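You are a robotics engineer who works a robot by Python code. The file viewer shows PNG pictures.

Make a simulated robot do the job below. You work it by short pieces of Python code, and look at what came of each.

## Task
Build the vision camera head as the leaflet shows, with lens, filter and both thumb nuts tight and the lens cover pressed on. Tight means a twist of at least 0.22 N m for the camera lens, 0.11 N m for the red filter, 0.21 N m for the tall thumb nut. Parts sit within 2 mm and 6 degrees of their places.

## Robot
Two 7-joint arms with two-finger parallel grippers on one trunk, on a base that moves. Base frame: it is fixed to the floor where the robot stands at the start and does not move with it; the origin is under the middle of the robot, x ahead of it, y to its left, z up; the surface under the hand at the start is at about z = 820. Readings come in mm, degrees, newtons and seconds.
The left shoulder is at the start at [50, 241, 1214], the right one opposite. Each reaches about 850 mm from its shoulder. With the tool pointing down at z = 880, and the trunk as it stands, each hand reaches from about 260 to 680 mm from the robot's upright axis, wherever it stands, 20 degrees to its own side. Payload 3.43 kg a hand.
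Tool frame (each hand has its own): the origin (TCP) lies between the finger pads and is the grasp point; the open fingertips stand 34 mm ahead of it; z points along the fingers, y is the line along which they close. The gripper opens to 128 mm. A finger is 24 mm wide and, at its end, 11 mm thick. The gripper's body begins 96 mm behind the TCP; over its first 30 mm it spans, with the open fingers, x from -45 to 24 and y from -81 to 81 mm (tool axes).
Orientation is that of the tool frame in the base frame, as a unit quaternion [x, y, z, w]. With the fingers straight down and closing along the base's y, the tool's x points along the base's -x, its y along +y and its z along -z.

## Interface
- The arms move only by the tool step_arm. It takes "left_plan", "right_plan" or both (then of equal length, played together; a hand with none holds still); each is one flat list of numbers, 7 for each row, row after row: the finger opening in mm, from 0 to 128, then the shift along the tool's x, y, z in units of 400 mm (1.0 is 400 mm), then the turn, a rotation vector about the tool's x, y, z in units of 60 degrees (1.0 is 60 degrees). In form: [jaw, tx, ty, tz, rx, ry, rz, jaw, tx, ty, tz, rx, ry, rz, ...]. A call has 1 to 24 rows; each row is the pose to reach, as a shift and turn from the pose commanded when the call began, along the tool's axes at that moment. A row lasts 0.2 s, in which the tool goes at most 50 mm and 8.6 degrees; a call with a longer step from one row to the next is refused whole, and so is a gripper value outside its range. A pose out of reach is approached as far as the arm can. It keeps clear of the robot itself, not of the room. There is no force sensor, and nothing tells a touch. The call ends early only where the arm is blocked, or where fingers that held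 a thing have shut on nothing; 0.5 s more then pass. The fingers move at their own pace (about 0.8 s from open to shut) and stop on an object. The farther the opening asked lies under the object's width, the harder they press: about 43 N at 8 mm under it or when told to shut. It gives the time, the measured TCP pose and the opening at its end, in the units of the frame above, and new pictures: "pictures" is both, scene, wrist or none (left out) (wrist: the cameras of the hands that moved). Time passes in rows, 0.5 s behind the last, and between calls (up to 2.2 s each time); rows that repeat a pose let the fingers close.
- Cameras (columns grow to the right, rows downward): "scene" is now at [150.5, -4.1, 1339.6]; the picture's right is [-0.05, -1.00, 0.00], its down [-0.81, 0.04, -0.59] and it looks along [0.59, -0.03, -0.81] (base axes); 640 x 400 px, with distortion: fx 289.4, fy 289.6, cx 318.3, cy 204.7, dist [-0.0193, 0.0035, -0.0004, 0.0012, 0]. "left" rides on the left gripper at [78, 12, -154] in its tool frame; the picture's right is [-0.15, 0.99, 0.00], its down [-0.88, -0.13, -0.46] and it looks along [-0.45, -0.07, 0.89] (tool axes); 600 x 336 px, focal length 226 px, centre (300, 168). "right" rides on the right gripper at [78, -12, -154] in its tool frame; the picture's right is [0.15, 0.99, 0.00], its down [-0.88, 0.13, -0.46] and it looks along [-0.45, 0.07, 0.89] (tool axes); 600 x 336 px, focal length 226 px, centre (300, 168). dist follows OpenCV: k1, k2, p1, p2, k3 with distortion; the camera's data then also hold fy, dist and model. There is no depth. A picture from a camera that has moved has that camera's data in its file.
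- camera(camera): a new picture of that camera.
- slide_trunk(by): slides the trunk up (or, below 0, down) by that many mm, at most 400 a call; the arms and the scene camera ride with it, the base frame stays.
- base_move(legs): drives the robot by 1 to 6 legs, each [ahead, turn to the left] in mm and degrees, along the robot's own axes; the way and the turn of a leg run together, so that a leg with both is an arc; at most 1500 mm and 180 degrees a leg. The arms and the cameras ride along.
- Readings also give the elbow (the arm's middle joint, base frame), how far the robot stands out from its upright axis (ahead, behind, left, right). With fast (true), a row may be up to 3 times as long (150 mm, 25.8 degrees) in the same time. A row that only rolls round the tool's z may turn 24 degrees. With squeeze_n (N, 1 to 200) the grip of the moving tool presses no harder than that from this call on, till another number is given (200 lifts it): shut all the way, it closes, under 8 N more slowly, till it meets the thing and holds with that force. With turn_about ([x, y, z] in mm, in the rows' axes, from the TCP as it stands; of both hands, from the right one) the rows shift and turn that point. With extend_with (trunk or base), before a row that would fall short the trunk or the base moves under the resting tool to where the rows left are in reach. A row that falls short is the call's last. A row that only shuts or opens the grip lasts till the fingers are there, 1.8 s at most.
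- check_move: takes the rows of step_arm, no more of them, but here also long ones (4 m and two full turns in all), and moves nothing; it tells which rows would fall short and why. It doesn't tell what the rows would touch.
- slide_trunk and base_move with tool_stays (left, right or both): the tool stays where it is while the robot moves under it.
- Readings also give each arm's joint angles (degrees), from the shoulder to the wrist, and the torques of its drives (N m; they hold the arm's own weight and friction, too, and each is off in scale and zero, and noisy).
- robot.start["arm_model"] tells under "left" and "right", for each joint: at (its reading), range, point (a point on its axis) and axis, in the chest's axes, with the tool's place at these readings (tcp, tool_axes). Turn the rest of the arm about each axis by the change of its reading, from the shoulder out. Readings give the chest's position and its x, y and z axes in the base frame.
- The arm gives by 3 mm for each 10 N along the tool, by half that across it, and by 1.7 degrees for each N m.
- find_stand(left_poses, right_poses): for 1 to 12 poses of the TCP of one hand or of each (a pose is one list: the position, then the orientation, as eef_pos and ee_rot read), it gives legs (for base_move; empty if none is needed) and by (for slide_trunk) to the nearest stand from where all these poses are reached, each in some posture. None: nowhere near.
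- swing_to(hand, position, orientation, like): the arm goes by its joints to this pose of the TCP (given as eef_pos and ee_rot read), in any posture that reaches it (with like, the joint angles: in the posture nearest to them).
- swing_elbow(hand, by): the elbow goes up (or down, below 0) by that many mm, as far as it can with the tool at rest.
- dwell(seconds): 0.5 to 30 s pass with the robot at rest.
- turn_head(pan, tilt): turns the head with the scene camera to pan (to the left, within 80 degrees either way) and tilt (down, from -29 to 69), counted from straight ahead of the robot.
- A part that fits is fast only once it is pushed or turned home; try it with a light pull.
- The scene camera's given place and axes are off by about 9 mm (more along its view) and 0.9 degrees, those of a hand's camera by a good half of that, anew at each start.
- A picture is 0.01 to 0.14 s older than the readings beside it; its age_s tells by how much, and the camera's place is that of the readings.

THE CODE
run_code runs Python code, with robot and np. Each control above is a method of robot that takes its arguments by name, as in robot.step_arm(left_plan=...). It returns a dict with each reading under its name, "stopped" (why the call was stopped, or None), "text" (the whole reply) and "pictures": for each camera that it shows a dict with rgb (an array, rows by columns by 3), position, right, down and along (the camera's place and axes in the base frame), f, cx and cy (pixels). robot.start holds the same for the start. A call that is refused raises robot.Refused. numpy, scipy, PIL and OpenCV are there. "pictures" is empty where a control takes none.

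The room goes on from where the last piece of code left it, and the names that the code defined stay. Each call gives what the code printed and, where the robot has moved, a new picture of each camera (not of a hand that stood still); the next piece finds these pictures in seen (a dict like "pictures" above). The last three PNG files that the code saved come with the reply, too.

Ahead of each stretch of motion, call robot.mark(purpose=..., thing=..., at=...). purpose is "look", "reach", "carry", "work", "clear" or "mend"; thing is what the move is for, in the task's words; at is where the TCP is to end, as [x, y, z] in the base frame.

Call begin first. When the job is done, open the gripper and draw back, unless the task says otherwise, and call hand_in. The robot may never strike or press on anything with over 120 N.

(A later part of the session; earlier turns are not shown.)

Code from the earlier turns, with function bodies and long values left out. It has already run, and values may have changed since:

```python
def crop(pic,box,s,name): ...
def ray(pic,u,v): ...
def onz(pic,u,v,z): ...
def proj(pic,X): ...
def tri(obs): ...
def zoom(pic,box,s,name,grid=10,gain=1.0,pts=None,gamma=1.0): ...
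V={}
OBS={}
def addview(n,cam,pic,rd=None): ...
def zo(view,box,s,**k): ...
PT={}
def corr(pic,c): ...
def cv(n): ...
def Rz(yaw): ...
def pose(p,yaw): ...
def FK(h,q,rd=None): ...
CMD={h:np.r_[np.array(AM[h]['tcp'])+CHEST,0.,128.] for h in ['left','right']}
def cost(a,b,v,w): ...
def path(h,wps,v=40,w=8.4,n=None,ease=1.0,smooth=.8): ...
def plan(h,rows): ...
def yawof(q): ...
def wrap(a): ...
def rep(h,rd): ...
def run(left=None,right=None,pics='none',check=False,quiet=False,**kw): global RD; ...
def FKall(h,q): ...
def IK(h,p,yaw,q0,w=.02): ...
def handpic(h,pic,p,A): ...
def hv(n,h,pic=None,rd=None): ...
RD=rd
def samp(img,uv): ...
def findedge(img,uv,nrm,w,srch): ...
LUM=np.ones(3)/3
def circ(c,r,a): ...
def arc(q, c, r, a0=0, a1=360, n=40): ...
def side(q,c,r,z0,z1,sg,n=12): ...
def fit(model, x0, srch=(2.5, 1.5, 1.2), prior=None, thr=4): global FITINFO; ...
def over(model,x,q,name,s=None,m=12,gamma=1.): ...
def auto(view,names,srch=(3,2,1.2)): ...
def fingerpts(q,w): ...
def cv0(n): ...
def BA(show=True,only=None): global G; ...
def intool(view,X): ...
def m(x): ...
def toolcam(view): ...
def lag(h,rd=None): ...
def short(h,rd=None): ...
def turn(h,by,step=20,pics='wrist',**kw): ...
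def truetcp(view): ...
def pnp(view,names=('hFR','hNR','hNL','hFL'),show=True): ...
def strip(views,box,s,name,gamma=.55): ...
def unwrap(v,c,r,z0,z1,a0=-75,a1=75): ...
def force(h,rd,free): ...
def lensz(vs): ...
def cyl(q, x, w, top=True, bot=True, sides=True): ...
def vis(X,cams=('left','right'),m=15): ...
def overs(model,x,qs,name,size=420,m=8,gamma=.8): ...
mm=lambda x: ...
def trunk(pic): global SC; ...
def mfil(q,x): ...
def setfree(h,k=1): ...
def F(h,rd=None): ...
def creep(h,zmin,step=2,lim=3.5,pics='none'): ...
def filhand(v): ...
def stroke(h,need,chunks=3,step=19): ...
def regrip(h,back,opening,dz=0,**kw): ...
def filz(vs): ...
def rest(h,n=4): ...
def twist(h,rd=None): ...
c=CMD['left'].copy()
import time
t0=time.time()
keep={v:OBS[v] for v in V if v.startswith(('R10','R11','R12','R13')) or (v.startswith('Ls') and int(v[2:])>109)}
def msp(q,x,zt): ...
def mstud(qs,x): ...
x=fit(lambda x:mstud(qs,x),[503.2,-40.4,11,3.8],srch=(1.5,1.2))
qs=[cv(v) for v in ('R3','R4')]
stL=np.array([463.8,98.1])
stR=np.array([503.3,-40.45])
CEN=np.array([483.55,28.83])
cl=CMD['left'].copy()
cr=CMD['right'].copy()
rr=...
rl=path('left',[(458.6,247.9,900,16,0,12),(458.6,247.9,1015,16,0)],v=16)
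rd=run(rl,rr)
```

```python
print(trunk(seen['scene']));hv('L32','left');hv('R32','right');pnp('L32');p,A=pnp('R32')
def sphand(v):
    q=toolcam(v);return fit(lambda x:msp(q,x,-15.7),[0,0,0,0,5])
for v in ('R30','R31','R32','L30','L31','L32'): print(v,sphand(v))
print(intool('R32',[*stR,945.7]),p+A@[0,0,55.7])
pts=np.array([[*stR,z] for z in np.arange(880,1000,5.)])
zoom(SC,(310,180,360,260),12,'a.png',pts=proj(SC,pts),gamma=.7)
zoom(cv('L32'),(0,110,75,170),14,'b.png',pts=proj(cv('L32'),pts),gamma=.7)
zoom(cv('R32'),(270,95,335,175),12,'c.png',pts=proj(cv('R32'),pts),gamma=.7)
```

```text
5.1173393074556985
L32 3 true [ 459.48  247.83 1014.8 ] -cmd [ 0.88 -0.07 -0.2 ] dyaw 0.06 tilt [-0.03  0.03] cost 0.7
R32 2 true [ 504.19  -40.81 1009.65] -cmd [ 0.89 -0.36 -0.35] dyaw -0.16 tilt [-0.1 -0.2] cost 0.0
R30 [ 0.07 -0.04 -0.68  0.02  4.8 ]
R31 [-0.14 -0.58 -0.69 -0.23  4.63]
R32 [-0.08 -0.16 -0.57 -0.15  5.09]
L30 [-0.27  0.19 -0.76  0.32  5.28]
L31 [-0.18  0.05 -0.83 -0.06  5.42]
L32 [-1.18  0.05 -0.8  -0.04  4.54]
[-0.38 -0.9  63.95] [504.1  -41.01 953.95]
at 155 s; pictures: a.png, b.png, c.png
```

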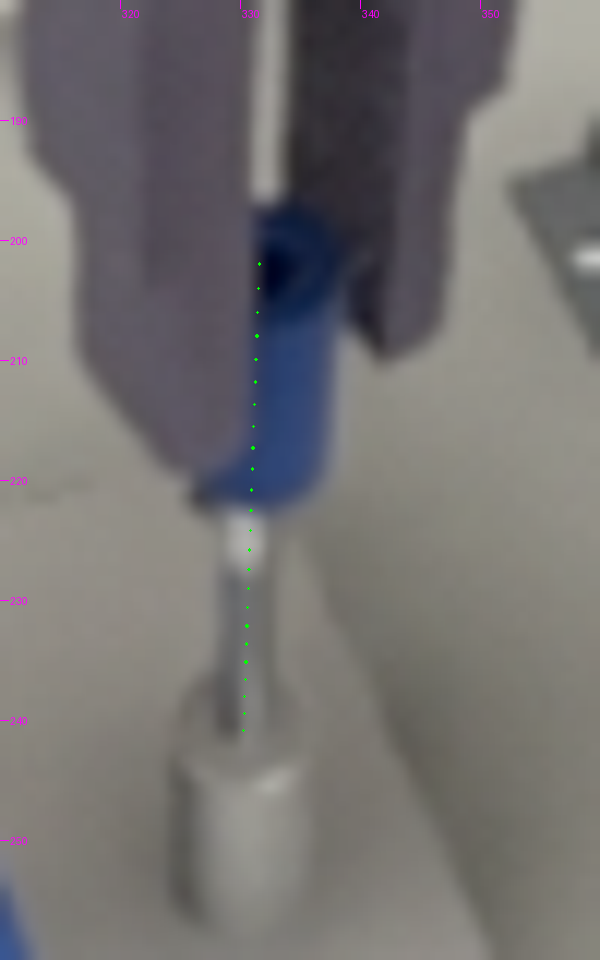

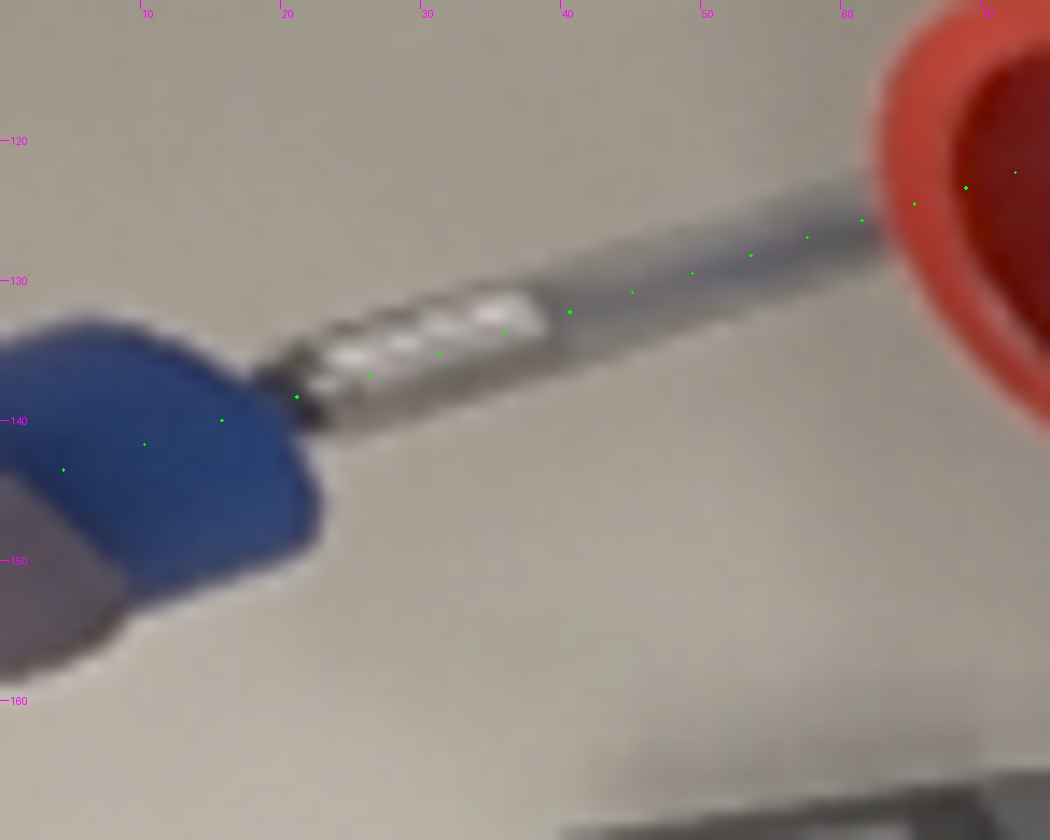

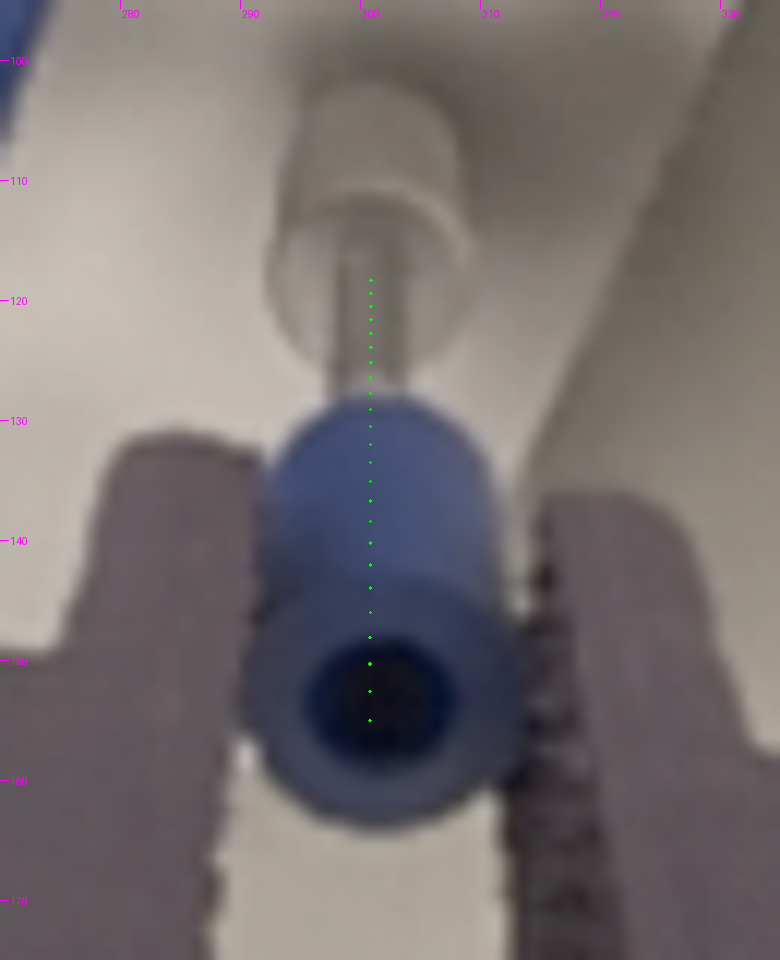

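```python
setfree('right');y=CMD['right'][3]
rd=run(right=path('right',[(502.6,-40.2,1004,y,0,5),(502.6,-40.2,997,y,0,4)],ease=.6));print(F('right'))
assert F('right')[2]<4
rd=run(right=path('right',[(502.9,-40.3,939,y,0)],v=14));print(F('right'));setfree('right')
print(creep('right',933,step=2,lim=2.5))
```

```text
r cmd [ 502.6  -40.2  997.  -149.5    0. ] rd [ 0.  -0.1 -0.9] fk [0.04 0.11 0.16] dyaw -0.01 -0.13 tilt [-0.05 -0.25] [-0.15 -0.16] w 19.0 
    q [96.5, 20.9, -94.7, 103.1, -84.5, 86.5, 51.4] tq [14.38, 0.04, 6.84, -0.21, -0.03, -0.05, -0.01] 
[-0.   -0.04 -0.01]
r cmd [ 502.9  -40.3  939.  -149.5    0. ] rd [-0.8 -1.2 -0.1] fk [-0.39 -0.15  0.73] dyaw -0.12 -0.19 tilt [-0.08 -0.14] [-0.02 -0.15] w 19.0 
    q [91.0, 20.5, -98.9, 102.8, -91.0, 81.6, 52.0] tq [13.69, -0.95, 6.31, 1.25, 0.74, 0.15, -0.01] 
[ 3.23  0.23 -0.24]
z 937.0 yaw -150 fk [ 0.39 -0.44  1.56] rd [-0.9 -0.2  1.8] dyaw -0.12 -0.27 tilt [-0.08 -0.14] w 19.0 J7 52.0 tq [12.47, -1.2, 5.51, 0.8, 0.56, 0.0, 0.01]
     F [-0.81 -0.52  3.71]
True
at 158 s; pictures: scene, right
```

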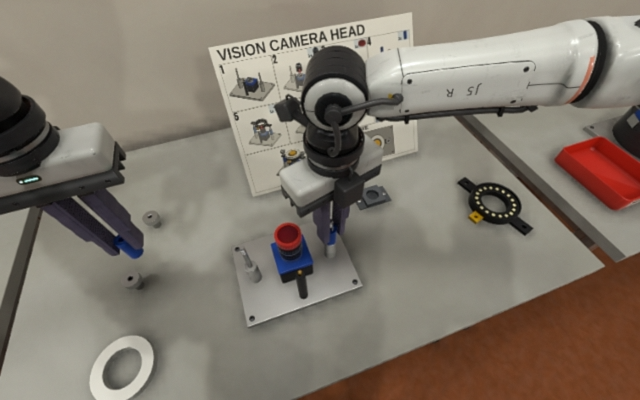

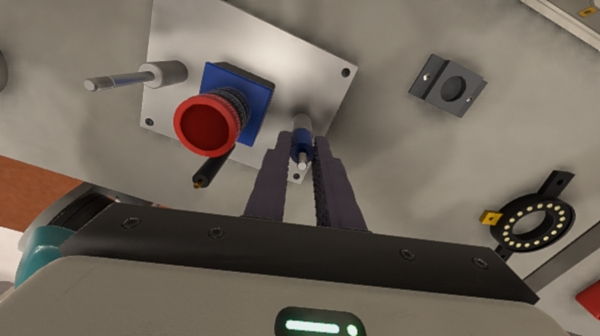

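```python
trunk(seen['scene']);hv('R33','right');pnp('R33')
zoom(cv('R30'),(350,70,500,245),7,'a.png',gamma=.5)
zoom(cv('R33'),(470,160,590,265),9,'b.png',gamma=.5)
zoom(cv('R3'),(60,0,170,80),10,'c.png',gamma=.5)
```

```text
R33 3 true [502.93 -40.58 937.81] -cmd [ 0.03 -0.28  0.81] dyaw -0.19 tilt [-0.   -0.16] cost 0.0
at 158 s; pictures: a.png, b.png, c.png
```

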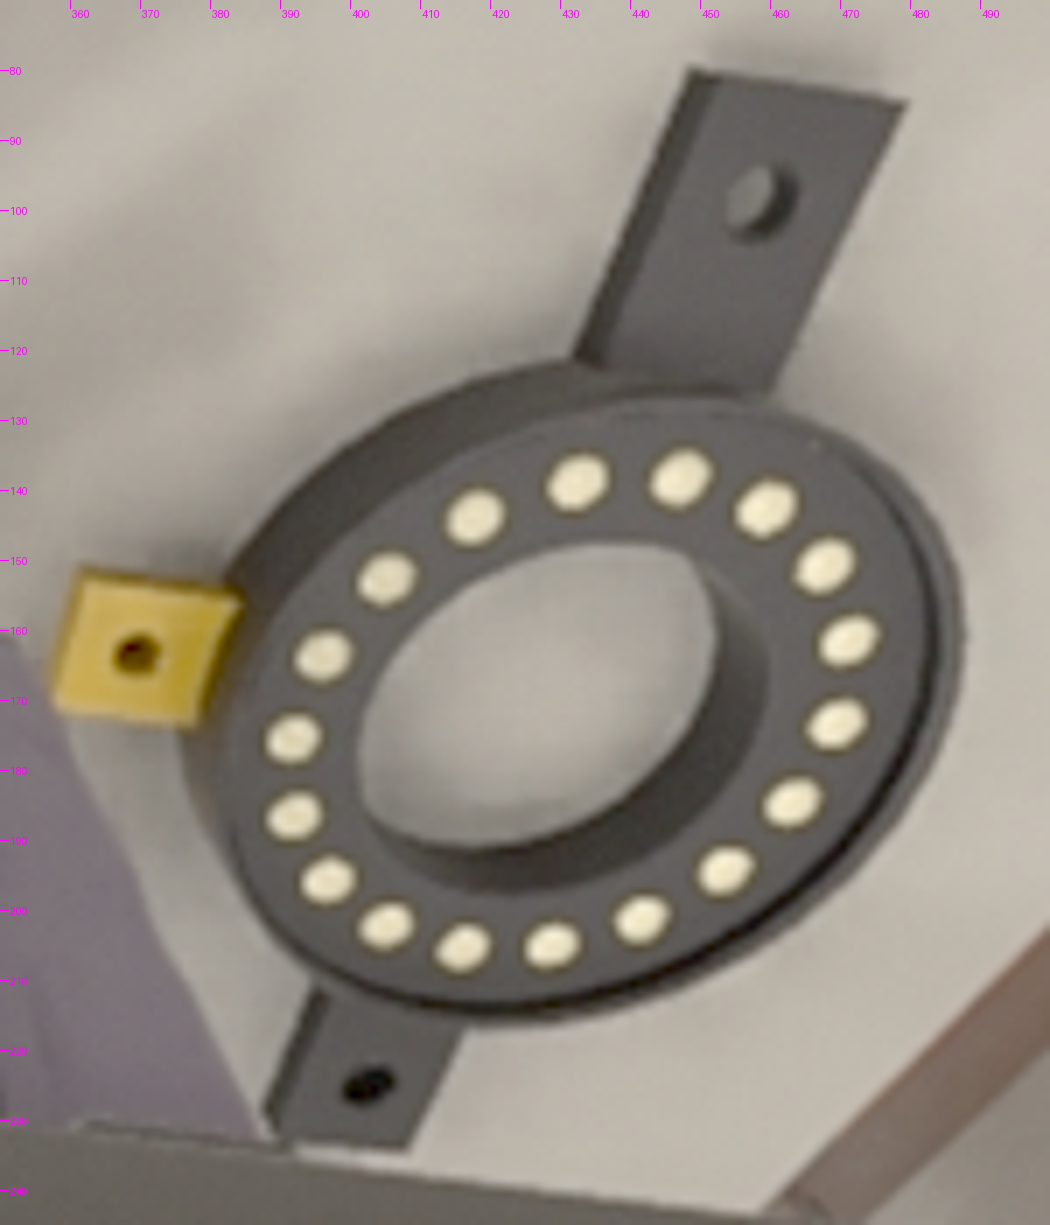

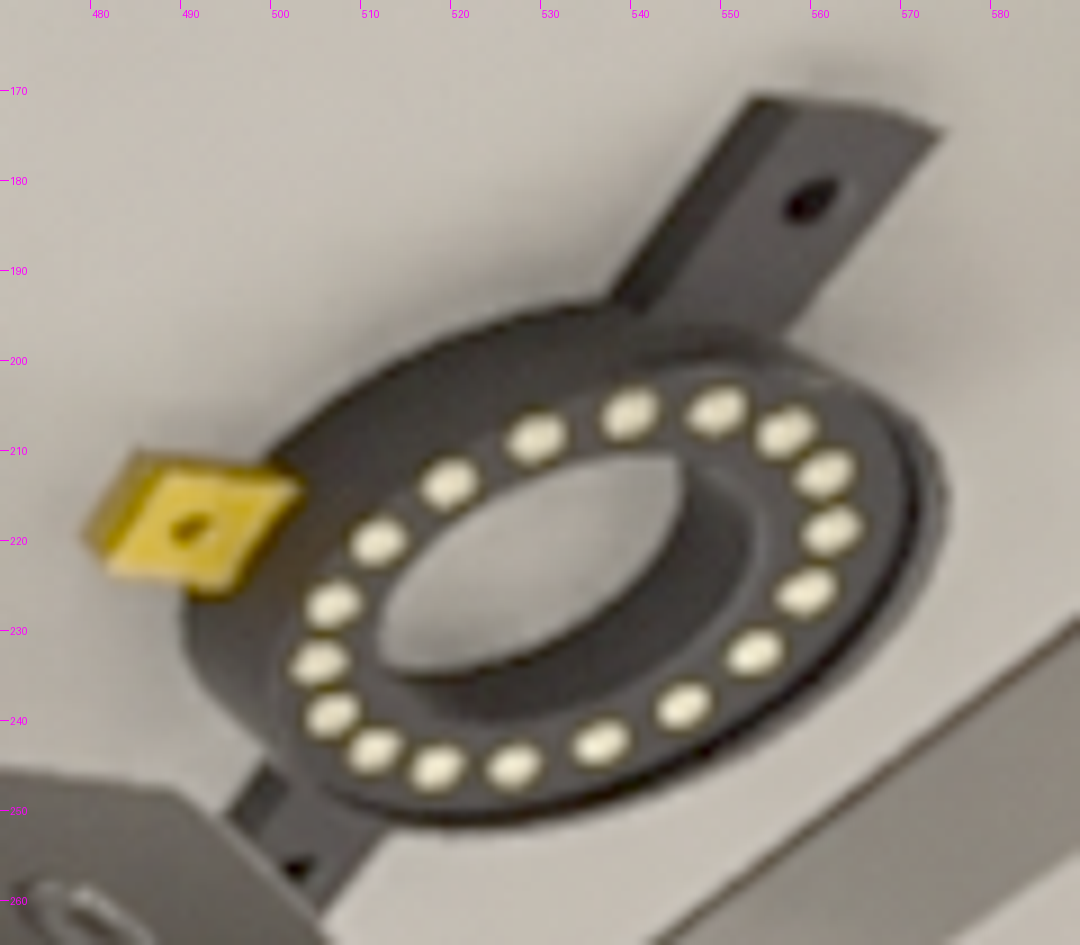

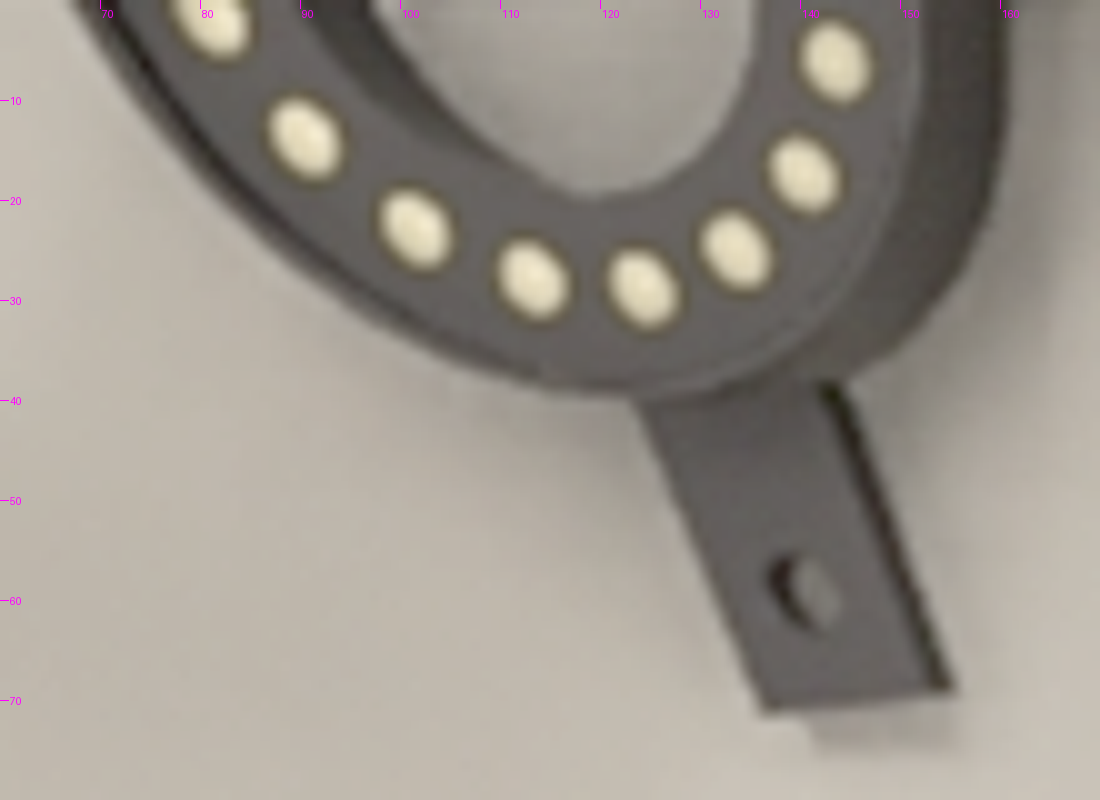

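```python
def d2(a): return np.array([np.cos(np.radians(a)),np.sin(np.radians(a))])
def mled(q,c,th,r,z,idx=range(18)): return [(q,arc(q,[*(c+r*d2(th+20*i)),z],3.7,n=10),-LUM) for i in idx]
qs=[cv(v) for v in ('R30','R20','R33','R32','R2')]
Xs=[tri([(qs[0],350+a/7,70+b/7),(qs[2],470+c/9,160+d/9)]) for a,b,c,d in [(681,478,717,411),(576,481,630,413),(462,946,438,768),(762,202,811,201),(136,654,189,529)]]
print(Xs)
c0=(PT['earF']+PT['earN'])[:2]/2;X=Xs[0][0];print(c0,np.linalg.norm(X[:2]-c0),np.degrees(np.arctan2(*(X[:2]-c0)[::-1])))
xr=fit(lambda x:sum([mled(q,x[:2],x[2],x[3],x[4]) for q in qs],[]),[*c0,np.degrees(np.arctan2(*(X[:2]-c0)[::-1])),np.linalg.norm(X[:2]-c0),X[2]]);print('led',xr,FITINFO)
def seg(a,b,o,n=10):
    p=np.linspace(a,b,n);return p,p+(np.array(b)-a)*.001,p+np.array(o)*.1
def mring(q,c,th,R,zt,ze,hw,rh):
    u=d2(th);w=d2(th+90);o=[(q,arc(q,[*c,zt],R,130,230,25),LUM),(q,arc(q,[*c,820.4],R,25,55,10),LUM),(q,arc(q,[*c,820.4],R,-60,-35,10),LUM)]
    sg=-np.sign((q['position'][:2]-c)@w)
    for e in (1,-1):
        o.append((q,seg([*(c+e*62*u+sg*hw*w),ze],[*(c+e*82*u+sg*hw*w),ze],[*(sg*w),0]),LUM))
        o.append((q,seg([*(c+e*62*u-sg*hw*w),820.4],[*(c+e*82*u-sg*hw*w),820.4],[*(-sg*w),0]),LUM))
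    return o
mm=lambda x:sum([mring(q,xr[:2],*x) for q in qs[:4]],[])
x=fit(mm,[31.8,46,838,826,12,4.5],prior=lambda x:x[5]-4.5);print(x,FITINFO);xr2=x
overs(lambda x:mm(x)+sum([[(q,arc(q,[*(xr[:2]+e*72*d2(x[0])),x[3]],4.5,n=14),0) for e in (1,-1)]+[(q,arc(q,[*(xr[:2]+60*d2(x[0]+90)),828],3,n=8),0)] for q in qs],[]),x,qs[:2],'a.png',800,gamma=.5)
print(vis([325,297,830],m=-10))
zoom(cv('L30'),(320,0,470,70),8,'b.png');zoom(cv('R131'),(0,20,100,135),8,'c.png')
```

```text
[(array([ 630.8 , -384.53,  834.48]), [array([-0.1 ,  0.11]), array([ 0.08, -0.06])]), (array([ 621.96, -374.  ,  834.79]), [array([-0.02,  0.03]), array([ 0.02, -0.01])]), (array([ 565.51, -422.53,  835.49]), [array([-0.04,  0.1 ]), array([ 0.03, -0.07])]), (array([ 659.6 , -366.22,  827.67]), [array([-0.15,  0.13]), array([ 0.12, -0.06])]), (array([ 566.88, -352.39,  827.14]), [array([-0.07,  0.14]), array([ 0.05, -0.09])])]
[ 596.68 -403.32] 38.9560188679779 28.846116745667594
led [ 598.19 -404.04   30.95   38.05  834.88] {'n': 891, 'med': 0.2, 'sd': array([0.05, 0.09, 0.07, 0.04, 0.08])}
[ 31.04  47.29 841.61 827.33  12.04   4.5 ] {'n': 264, 'med': 0.23, 'sd': array([0.04, 0.2 , 0.2 , 0.1 , 0.07, 0.3 ])}
[('L0', [403, 15]), ('R110', [592, 23]), ('R120', [590, 26]), ('R131', [30, 78]), ('Ls102', [541, 111]), ('Ls105', [543, 108]), ('Ls108', [542, 109]), ('Ls111', [543, 111]), ('Ls114', [543, 110]), ('Ls117', [545, 109]), ('L32', [354, 5]), ('R32', [20, 54])]
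at 158 s; pictures: a.png, b.png, c.png
```

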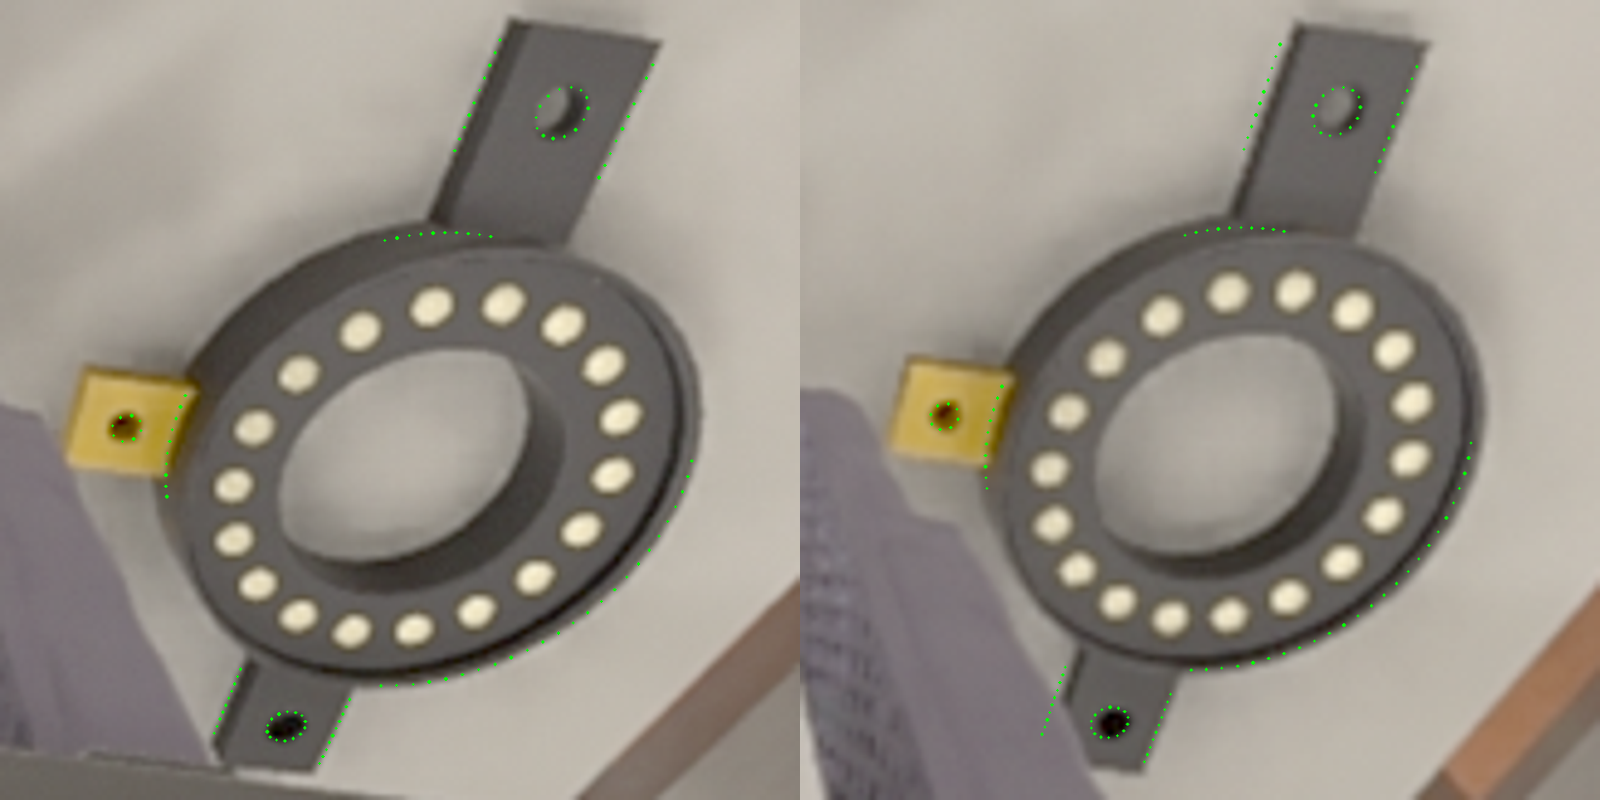

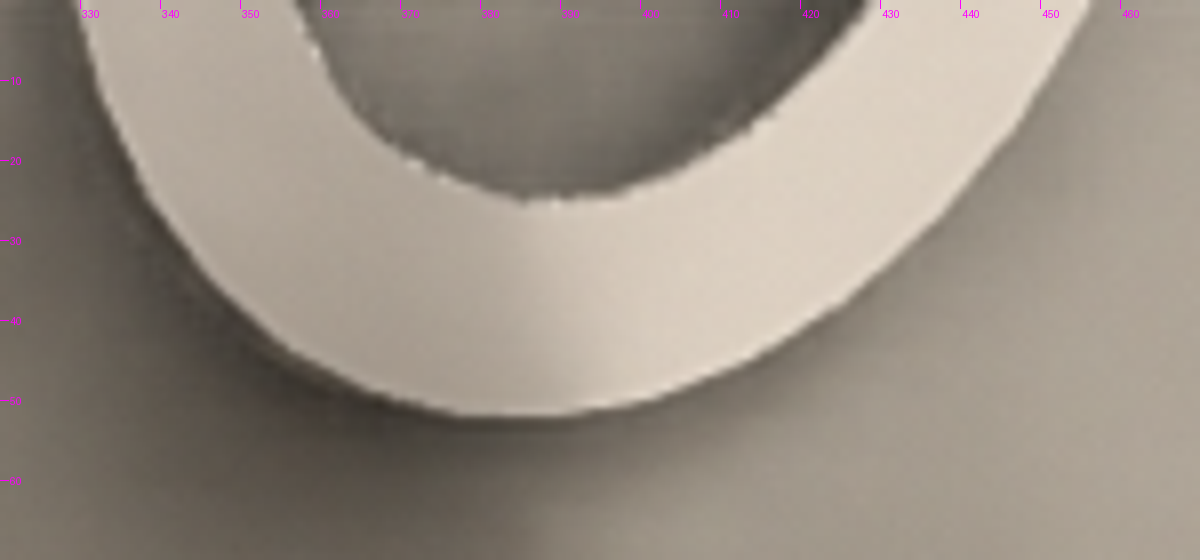

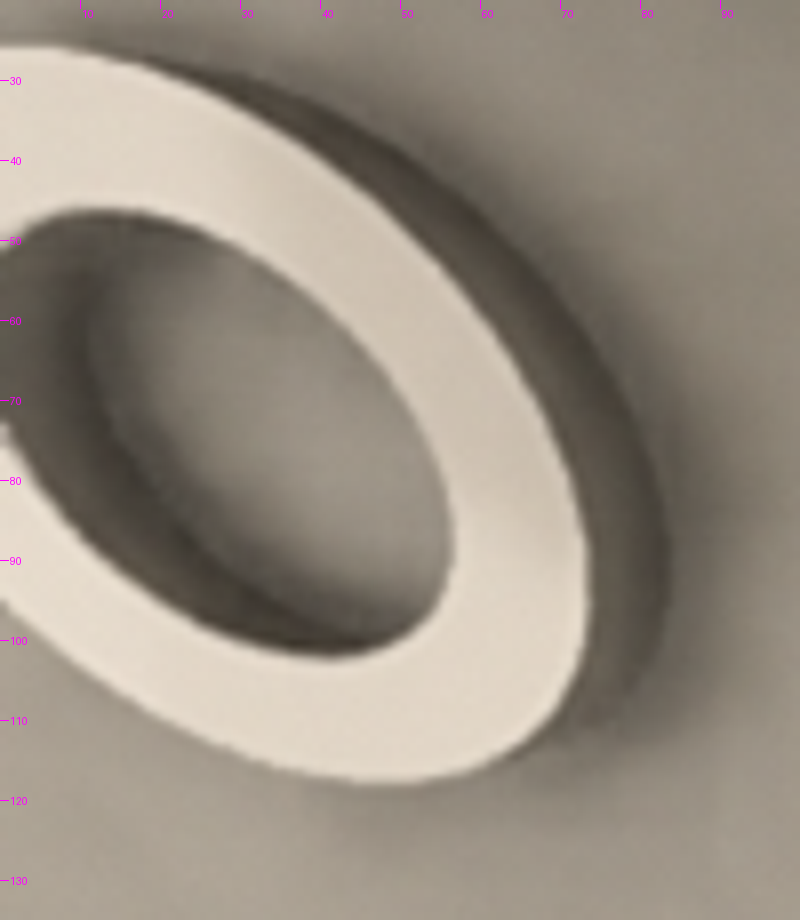

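```python
robot.mark(purpose="clear",thing="blue spacer",at=[*stR,995])
c=CMD['right'].copy();c[4]=32
run(right=[c],quiet=True)
robot.mark(purpose="carry",thing="blue spacer",at=[*stL,937])
rr=path('right',[(c[0],c[1],995,c[3],32,25),(525,-125,1000,-139,70),(598.2,-404,905,-104,120),(598.2,-404,858,-104,120,12)],v=40)
rl=path('left',[(*stL,1018,16,0),(*stL,1009,16,0,5)],v=24)
rl=np.vstack([[CMD['left']]*5,rl])
run(rl,rr,check=True)
rd=run(rl,rr)
```

```text
19 every row is in reach
l cmd [ 463.8   98.1 1009.    16.     0. ] rd [ 0.4  0.4 -0.4] fk [0.9  0.   0.64] dyaw 0.10 -0.01 tilt [0. 0.] [0.09 0.04] w 19.7 
    q [102.4, 32.8, -98.2, 117.6, -81.5, 84.0, -80.4] tq [9.8, 0.36, 4.85, -0.05, -0.12, -0.12, 0.17] 
r cmd [ 598.2 -404.   858.  -104.   120. ] rd [ 0.  -0.5 -0.9] fk [-0.52 -0.04 -0.71] dyaw -0.22 -0.22 tilt [ 0.07 -0.09] [ 0.08 -0.04] w 119.4 
    q [82.2, 57.5, -101.7, 79.0, -90.8, 71.2, -53.7] tq [13.91, 0.63, 6.46, 0.3, 0.03, -0.02, 0.02]
at 163 s; pictures: scene, right, left
```

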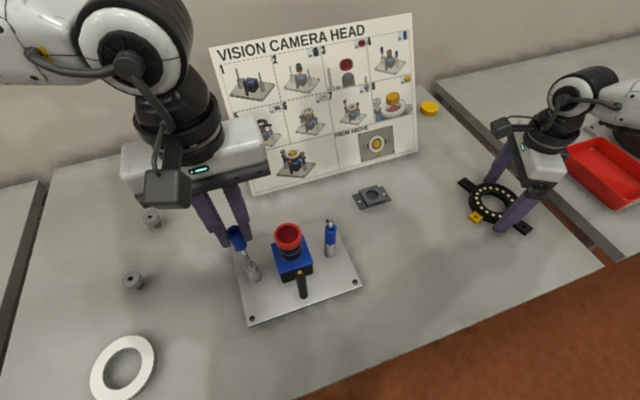

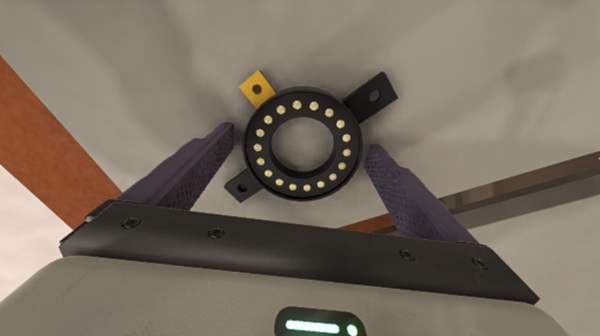

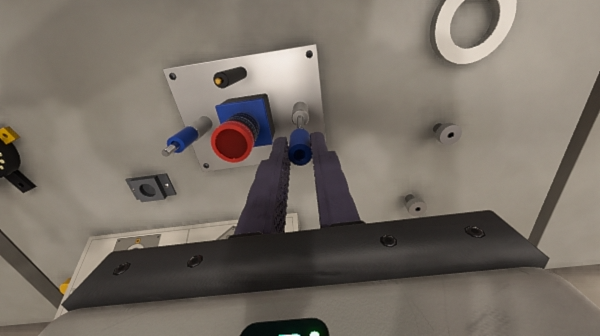

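```python
print(trunk(seen['scene']));hv('L34','left');hv('R34','right');p,A=pnp('L34');pnp('R34')
print(sphand('L34'),intool('L34',[*stL,945.7]),p+A@[0,0,55.7])
qs=[cv('L34'),SC]
mm=lambda x:sum([cyl(q,[x[0],x[1],9.45,x[2],x[2]-40],LUM,top=False) for q in qs],[])
x=fit(mm,[*stR,921]);print('right spacer',x,FITINFO)
q=cv('R34');x=fit(lambda x:mled(q,x[:2],x[2],38,x[3]),[598.2,-404,31,834.9]);print(x,FITINFO,intool('R34',x[[0,1,3]]))
x=fit(lambda x:mled(q,x[:2],x[2],38,834.7),[598.2,-404,31]);print(x,FITINFO,intool('R34',[x[0],x[1],834.7]))
pts=np.array([[*stL,z] for z in np.arange(880,1000,5.)])
zoom(SC,(215,210,275,290),11,'a.png',pts=proj(SC,pts),gamma=.7)
zoom(cv('L34'),(270,95,335,175),11,'b.png',pts=proj(cv('L34'),pts),gamma=.7)
def ringpts(q,c,th,z0):
    return np.vstack([proj(q,arc(q,[*(c+e*72*d2(th)),z0+6.5],4.7,n=14)[0]) for e in (1,-1)]+[proj(q,arc(q,[*(c+60*d2(th+90)),z0+7],3.3,n=10)[0]),proj(q,arc(q,[*c,z0+17.5],50,n=60)[0])])
zoom(q,(210,60,410,210),7,'c.png',pts=ringpts(q,x[:2],x[2],820.4),gamma=.5)
```

```text
5.6701564601032315
L34 3 true [ 464.75   98.1  1009.29] -cmd [0.95 0.   0.29] dyaw 0.05 tilt [0.05 0.02] cost 0.2
R34 0 true [ 597.94 -404.02  857.81] -cmd [-0.26 -0.02 -0.19] dyaw -0.22 tilt [ 0.07 -0.07] cost 0.0
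[-0.31 -0.38 -0.98 -0.    5.08] [ 0.96  0.25 63.59] [464.79  98.12 953.59]
right spacer [502.83 -40.26 922.02] {'n': 70, 'med': 0.12, 'sd': array([0.2 , 0.16, 0.45])}
[ 598.47 -404.14   30.97  833.8 ] {'n': 177, 'med': 0.42, 'sd': array([0.07, 0.09, 0.11, 0.22])} [ 0.04  0.5  24.01]
[ 598.25 -403.81   30.93] {'n': 173, 'med': 0.41, 'sd': array([0.06, 0.07, 0.1 ])} [ 0.3   0.21 23.11]
at 163 s; pictures: a.png, b.png, c.png
```

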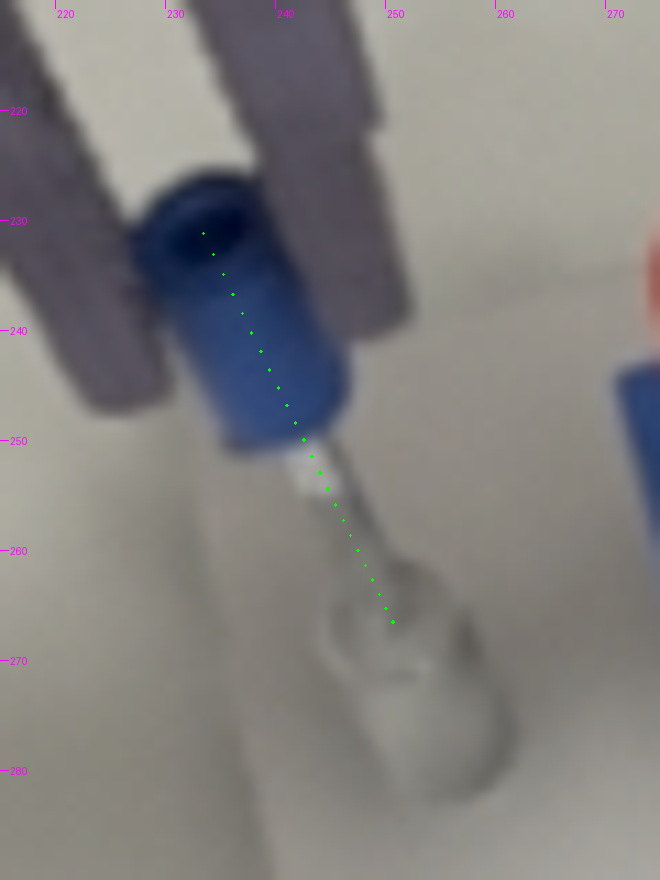

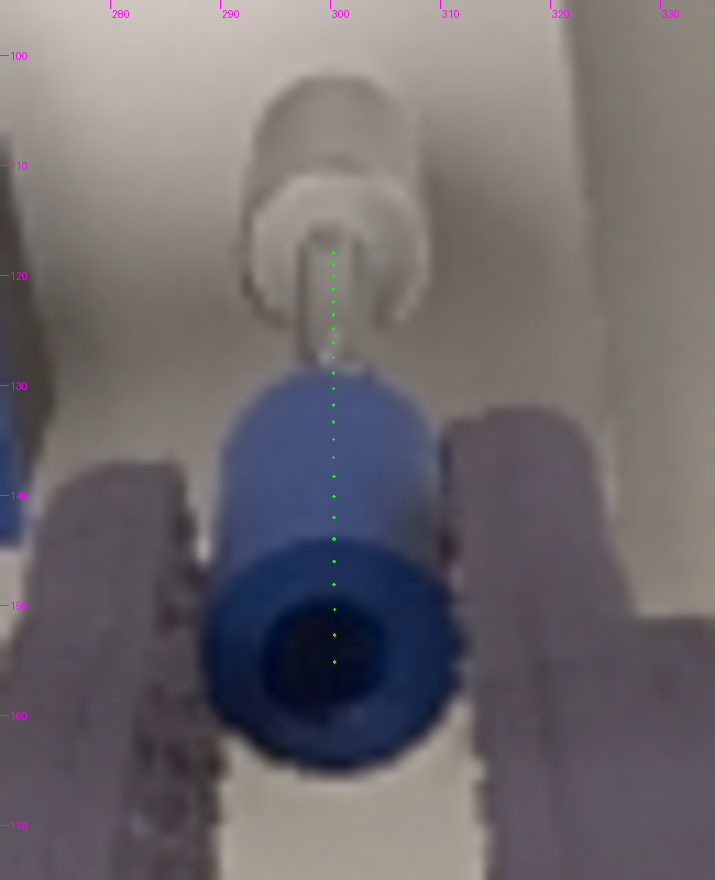

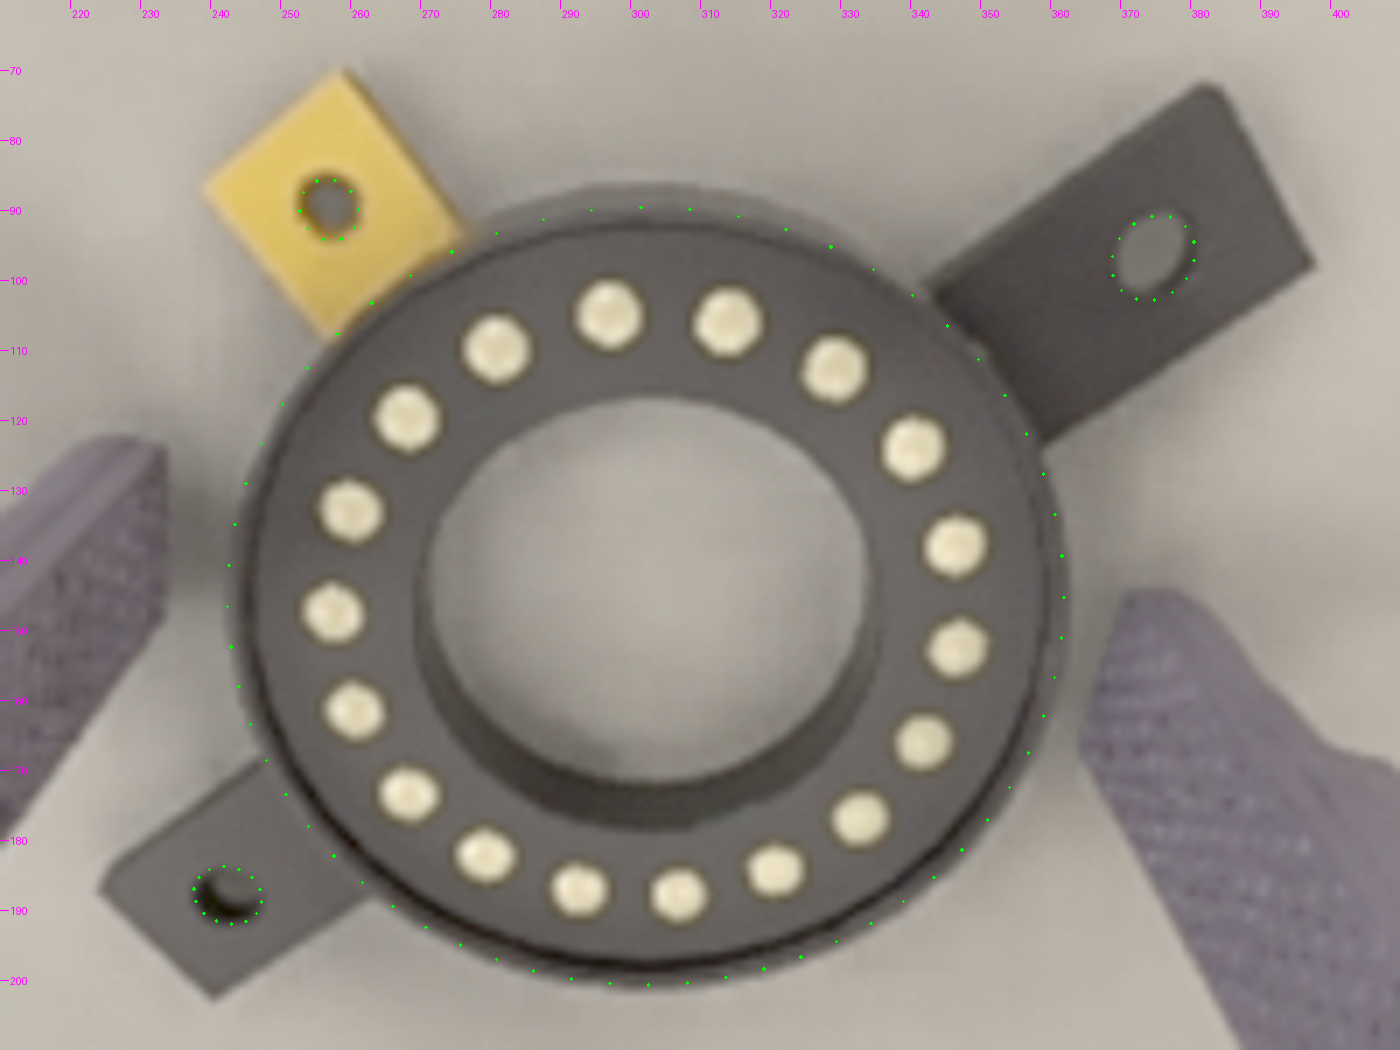

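```python
setfree('left')
rd=run(left=path('left',[(463.5,98.2,1004,16,0,5),(463.5,98.2,997,16,0,4)],ease=.6));print(F('left'))
assert F('left')[2]<4
rd=run(left=path('left',[(463.9,98.2,939,16,0)],v=14));print(F('left'));setfree('left')
print(creep('left',935,step=2,lim=2.5))
```

```text
l cmd [463.5  98.2 997.   16.    0. ] rd [-0.7 -0.2  0.2] fk [-0.56 -0.39  0.84] dyaw -0.02 0.06 tilt [-0.11 -0.02] [ 0.04 -0.07] w 19.7 
    q [101.1, 32.8, -99.1, 118.1, -83.2, 82.9, -79.8] tq [9.37, -1.05, 4.83, 0.05, -0.11, -0.14, 0.14] 
[0.14 0.32 0.92]
l cmd [463.9  98.2 939.   16.    0. ] rd [-0.3  0.1  0.8] fk [-0.5   0.36 -0.06] dyaw 0.10 0.11 tilt [-0.13  0.1 ] [-0.03  0.08] w 19.7 
    q [94.7, 32.0, -103.7, 117.4, -91.6, 78.3, -78.8] tq [9.74, -0.32, 4.85, 0.66, -0.05, -0.15, 0.13] 
[ 0.5   0.25 -0.14]
z 937.0 yaw 16 fk [-0.99  0.37  0.89] rd [ 0.7 -0.3  1.1] dyaw 0.10 -0.02 tilt [-0.13  0.1 ] w 19.7 J7 -78.8 tq [8.68, -0.92, 4.58, 0.53, -0.29, -0.16, 0.13]
     F [-0.79  0.16  2.78]
True
at 167 s; pictures: scene, left
```

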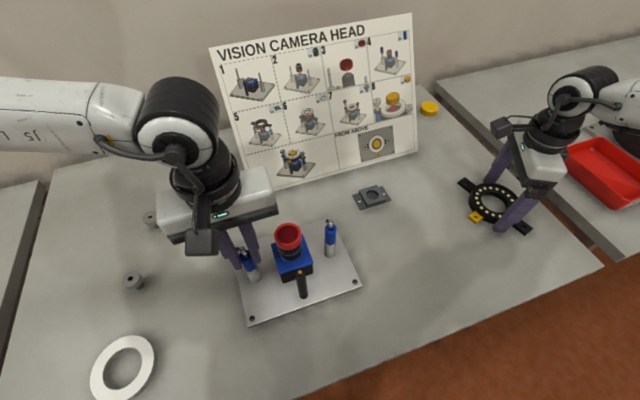

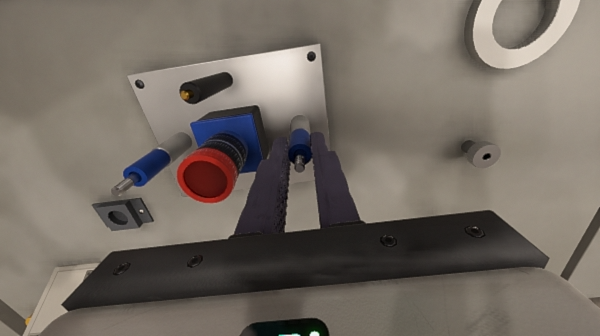

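```python
trunk(seen['scene']);hv('L35','left');pnp('L35')
qs=[cv(v) for v in ('L35','L34','Ls102','Ls105','R32','S0')]
c0=onz(cv('S0'),139,306,834);print(c0)
mm=lambda x:sum([[(q,arc(q,x[:3],x[3],n=60),-LUM),(q,arc(q,x[:3],x[4],n=60),LUM)] for q in qs],[])
xd=fit(mm,[*c0,47,29],srch=(5,3,2,1.2),thr=8);print(xd,FITINFO)
m2=lambda x:[(q,arc(q,[*xd[:2],820.4],x[0],-50,50),LUM) for q in qs[:5]]
x=fit(m2,[xd[3]],thr=2);print('bottom r',x,FITINFO)
overs(lambda _:mm(xd)+m2(x),xd,qs[:3],'a.png',550)
def mnut(q,x): return [(q,arc(q,x[:3],x[3],100,260,25),None),(q,arc(q,x[:3],x[4],n=20),LUM)]
NUT={}
for n,vs,f in (('nut2',('L30','L32','L34','L35'),'b.png'),('nut1',('L4','R82','L34','R80'),'c.png')):
    qs=[cv(v) for v in vs];mm=lambda x:sum([mnut(q,x) for q in qs],[])
    x=fit(mm,[*PT[n],14.5,4],srch=(1.5,1.2));NUT[n]=x;print(n,x,FITINFO)
    overs(lambda x:mm(x)+sum([[(q,arc(q,[*x[:2],820.4],8,-80,80,12),0),(q,arc(q,[*x[:2],840],x[3],-80,80,12),0)] for q in qs],[]),x,qs,f)
for yw in (16,60,106,150,196): print(yw,IK('left',(*xd[:2],858),yw,RD['left_joint angles']))
```

```text
L35 2 true [463.64  98.22 937.84] -cmd [-0.26  0.02  0.84] dyaw 0.04 tilt [-0.06  0.08] cost 0.0
[327.55 296.07 834.  ]
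[328.72 296.42 833.61  47.09  29.03] {'n': 592, 'med': 0.1, 'sd': array([0.04, 0.08, 0.09, 0.03, 0.03])}
bottom r [47.16] {'n': 182, 'med': 0.1, 'sd': array([0.04])}
nut2 [466.12 316.18 854.15  15.2    4.11] {'n': 157, 'med': 0.12, 'sd': array([0.09, 0.15, 0.22, 0.1 , 0.06])}
nut1 [599.12 318.45 853.66  15.19   3.94] {'n': 163, 'med': 0.19, 'sd': array([0.08, 0.11, 0.13, 0.1 , 0.07])}
16 (array([  83.44,   82.56, -118.85,  143.69, -120.22,   70.69,  -97.4 ]), np.float64(0.012675538503133216), array([ 201.76,  546.34, 1202.78]))
60 (array([  81.66,   82.69, -116.99,  143.69, -120.25,   70.92,  -53.54]), np.float64(0.012115612870141674), array([ 200.95,  546.43, 1201.68]))
106 (array([  79.92,   82.8 , -115.17,  143.69, -120.28,   71.13,   -7.67]), np.float64(0.016876812813282953), array([ 200.21,  546.5 , 1200.62]))
150 (array([  78.34,   82.88, -113.52,  143.69, -120.31,   71.33,   36.22]), np.float64(0.023531012876921345), array([ 199.59,  546.55, 1199.68]))
196 (array([  93.11,   81.64, -129.03,  143.7 , -120.07,   69.27, -276.47]), np.float64(0.04510696259809576), array([ 206.79,  545.66, 1209.63]))
at 167 s; pictures: a.png, b.png, c.png
```

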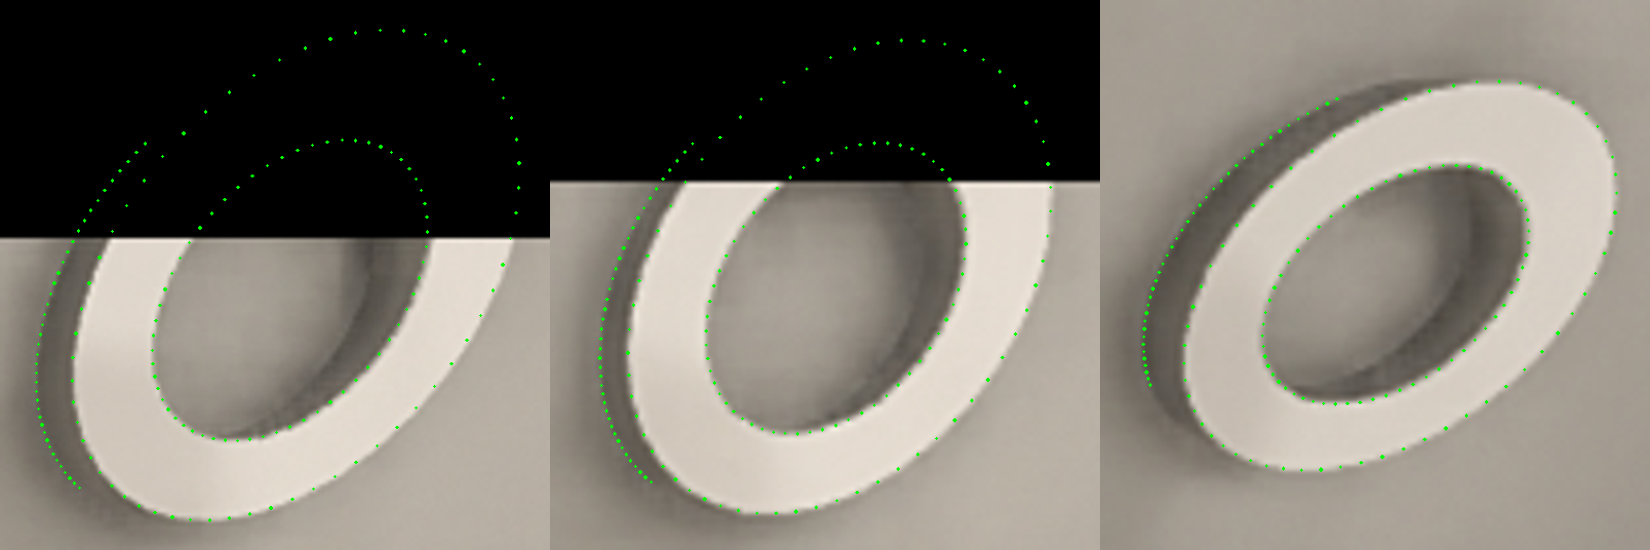

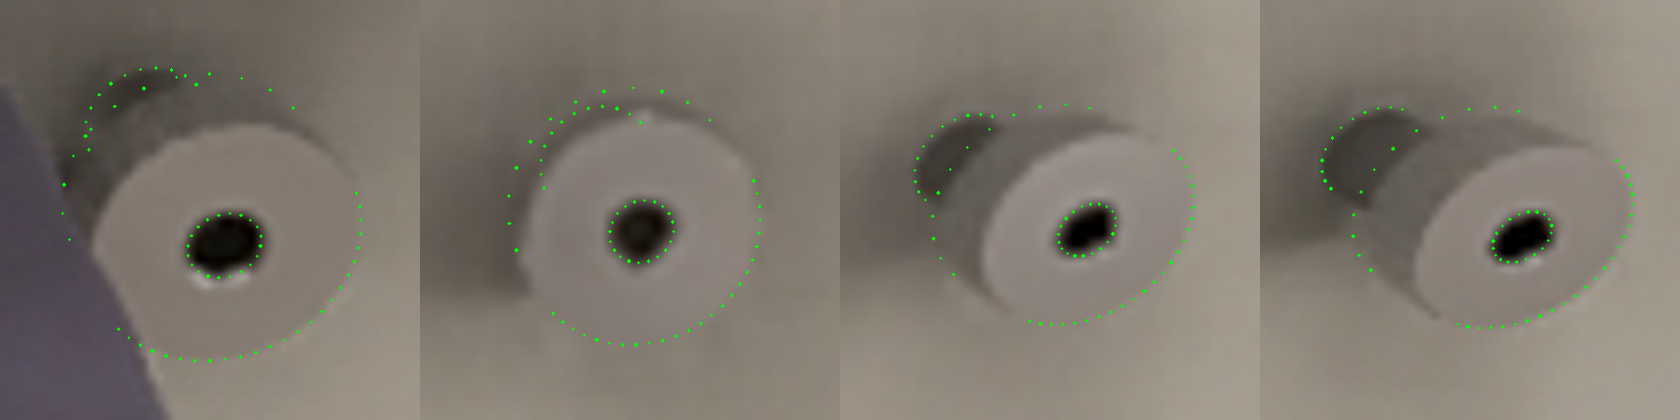

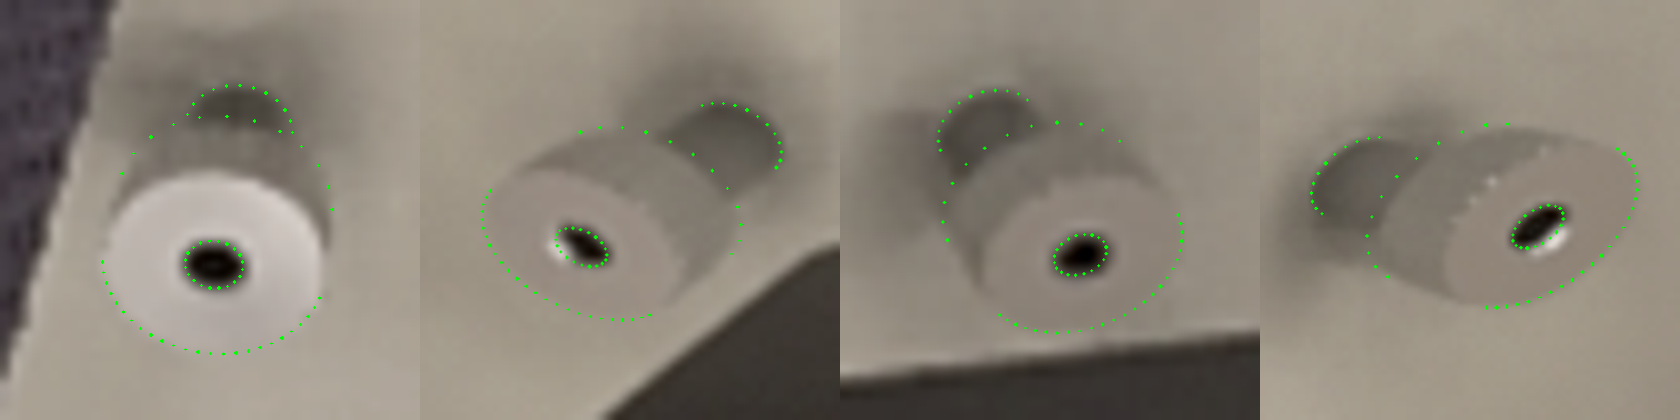

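```python
c=CMD['left'].copy()
for off in (0,3,6):
    t=xd[:2]+off*d2(16)
    rl=path('left',[(c[0],c[1],995,16,32,25),(440,180,990,16,80),(*(t+45*d2(16)),905,16,114),(*t,859.7,16,114,12)],v=36)
    run(left=rl,check=True)
rr=path('right',[(598.2,-404,885,-104,0,14),(545,-200,1005,-70,0),(*CEN,1010,-29,0,30),(*CEN,993,-29,0,8)],v=38)
run(right=rr,check=True)
```

```text
17 every row is in reach
17 every row is in reach
17 every row is in reach
21 right hand would fall short: row 18, 19, 20, 21 (row 18: the arm would meet the other arm; short by 8.0 mm and 1.0 degrees; the last pose is in reach with the trunk moved by -150.0 mm; with extend_with the robot looks for a place from which the rows are in reach)
at 167 s; pictures: scene
```

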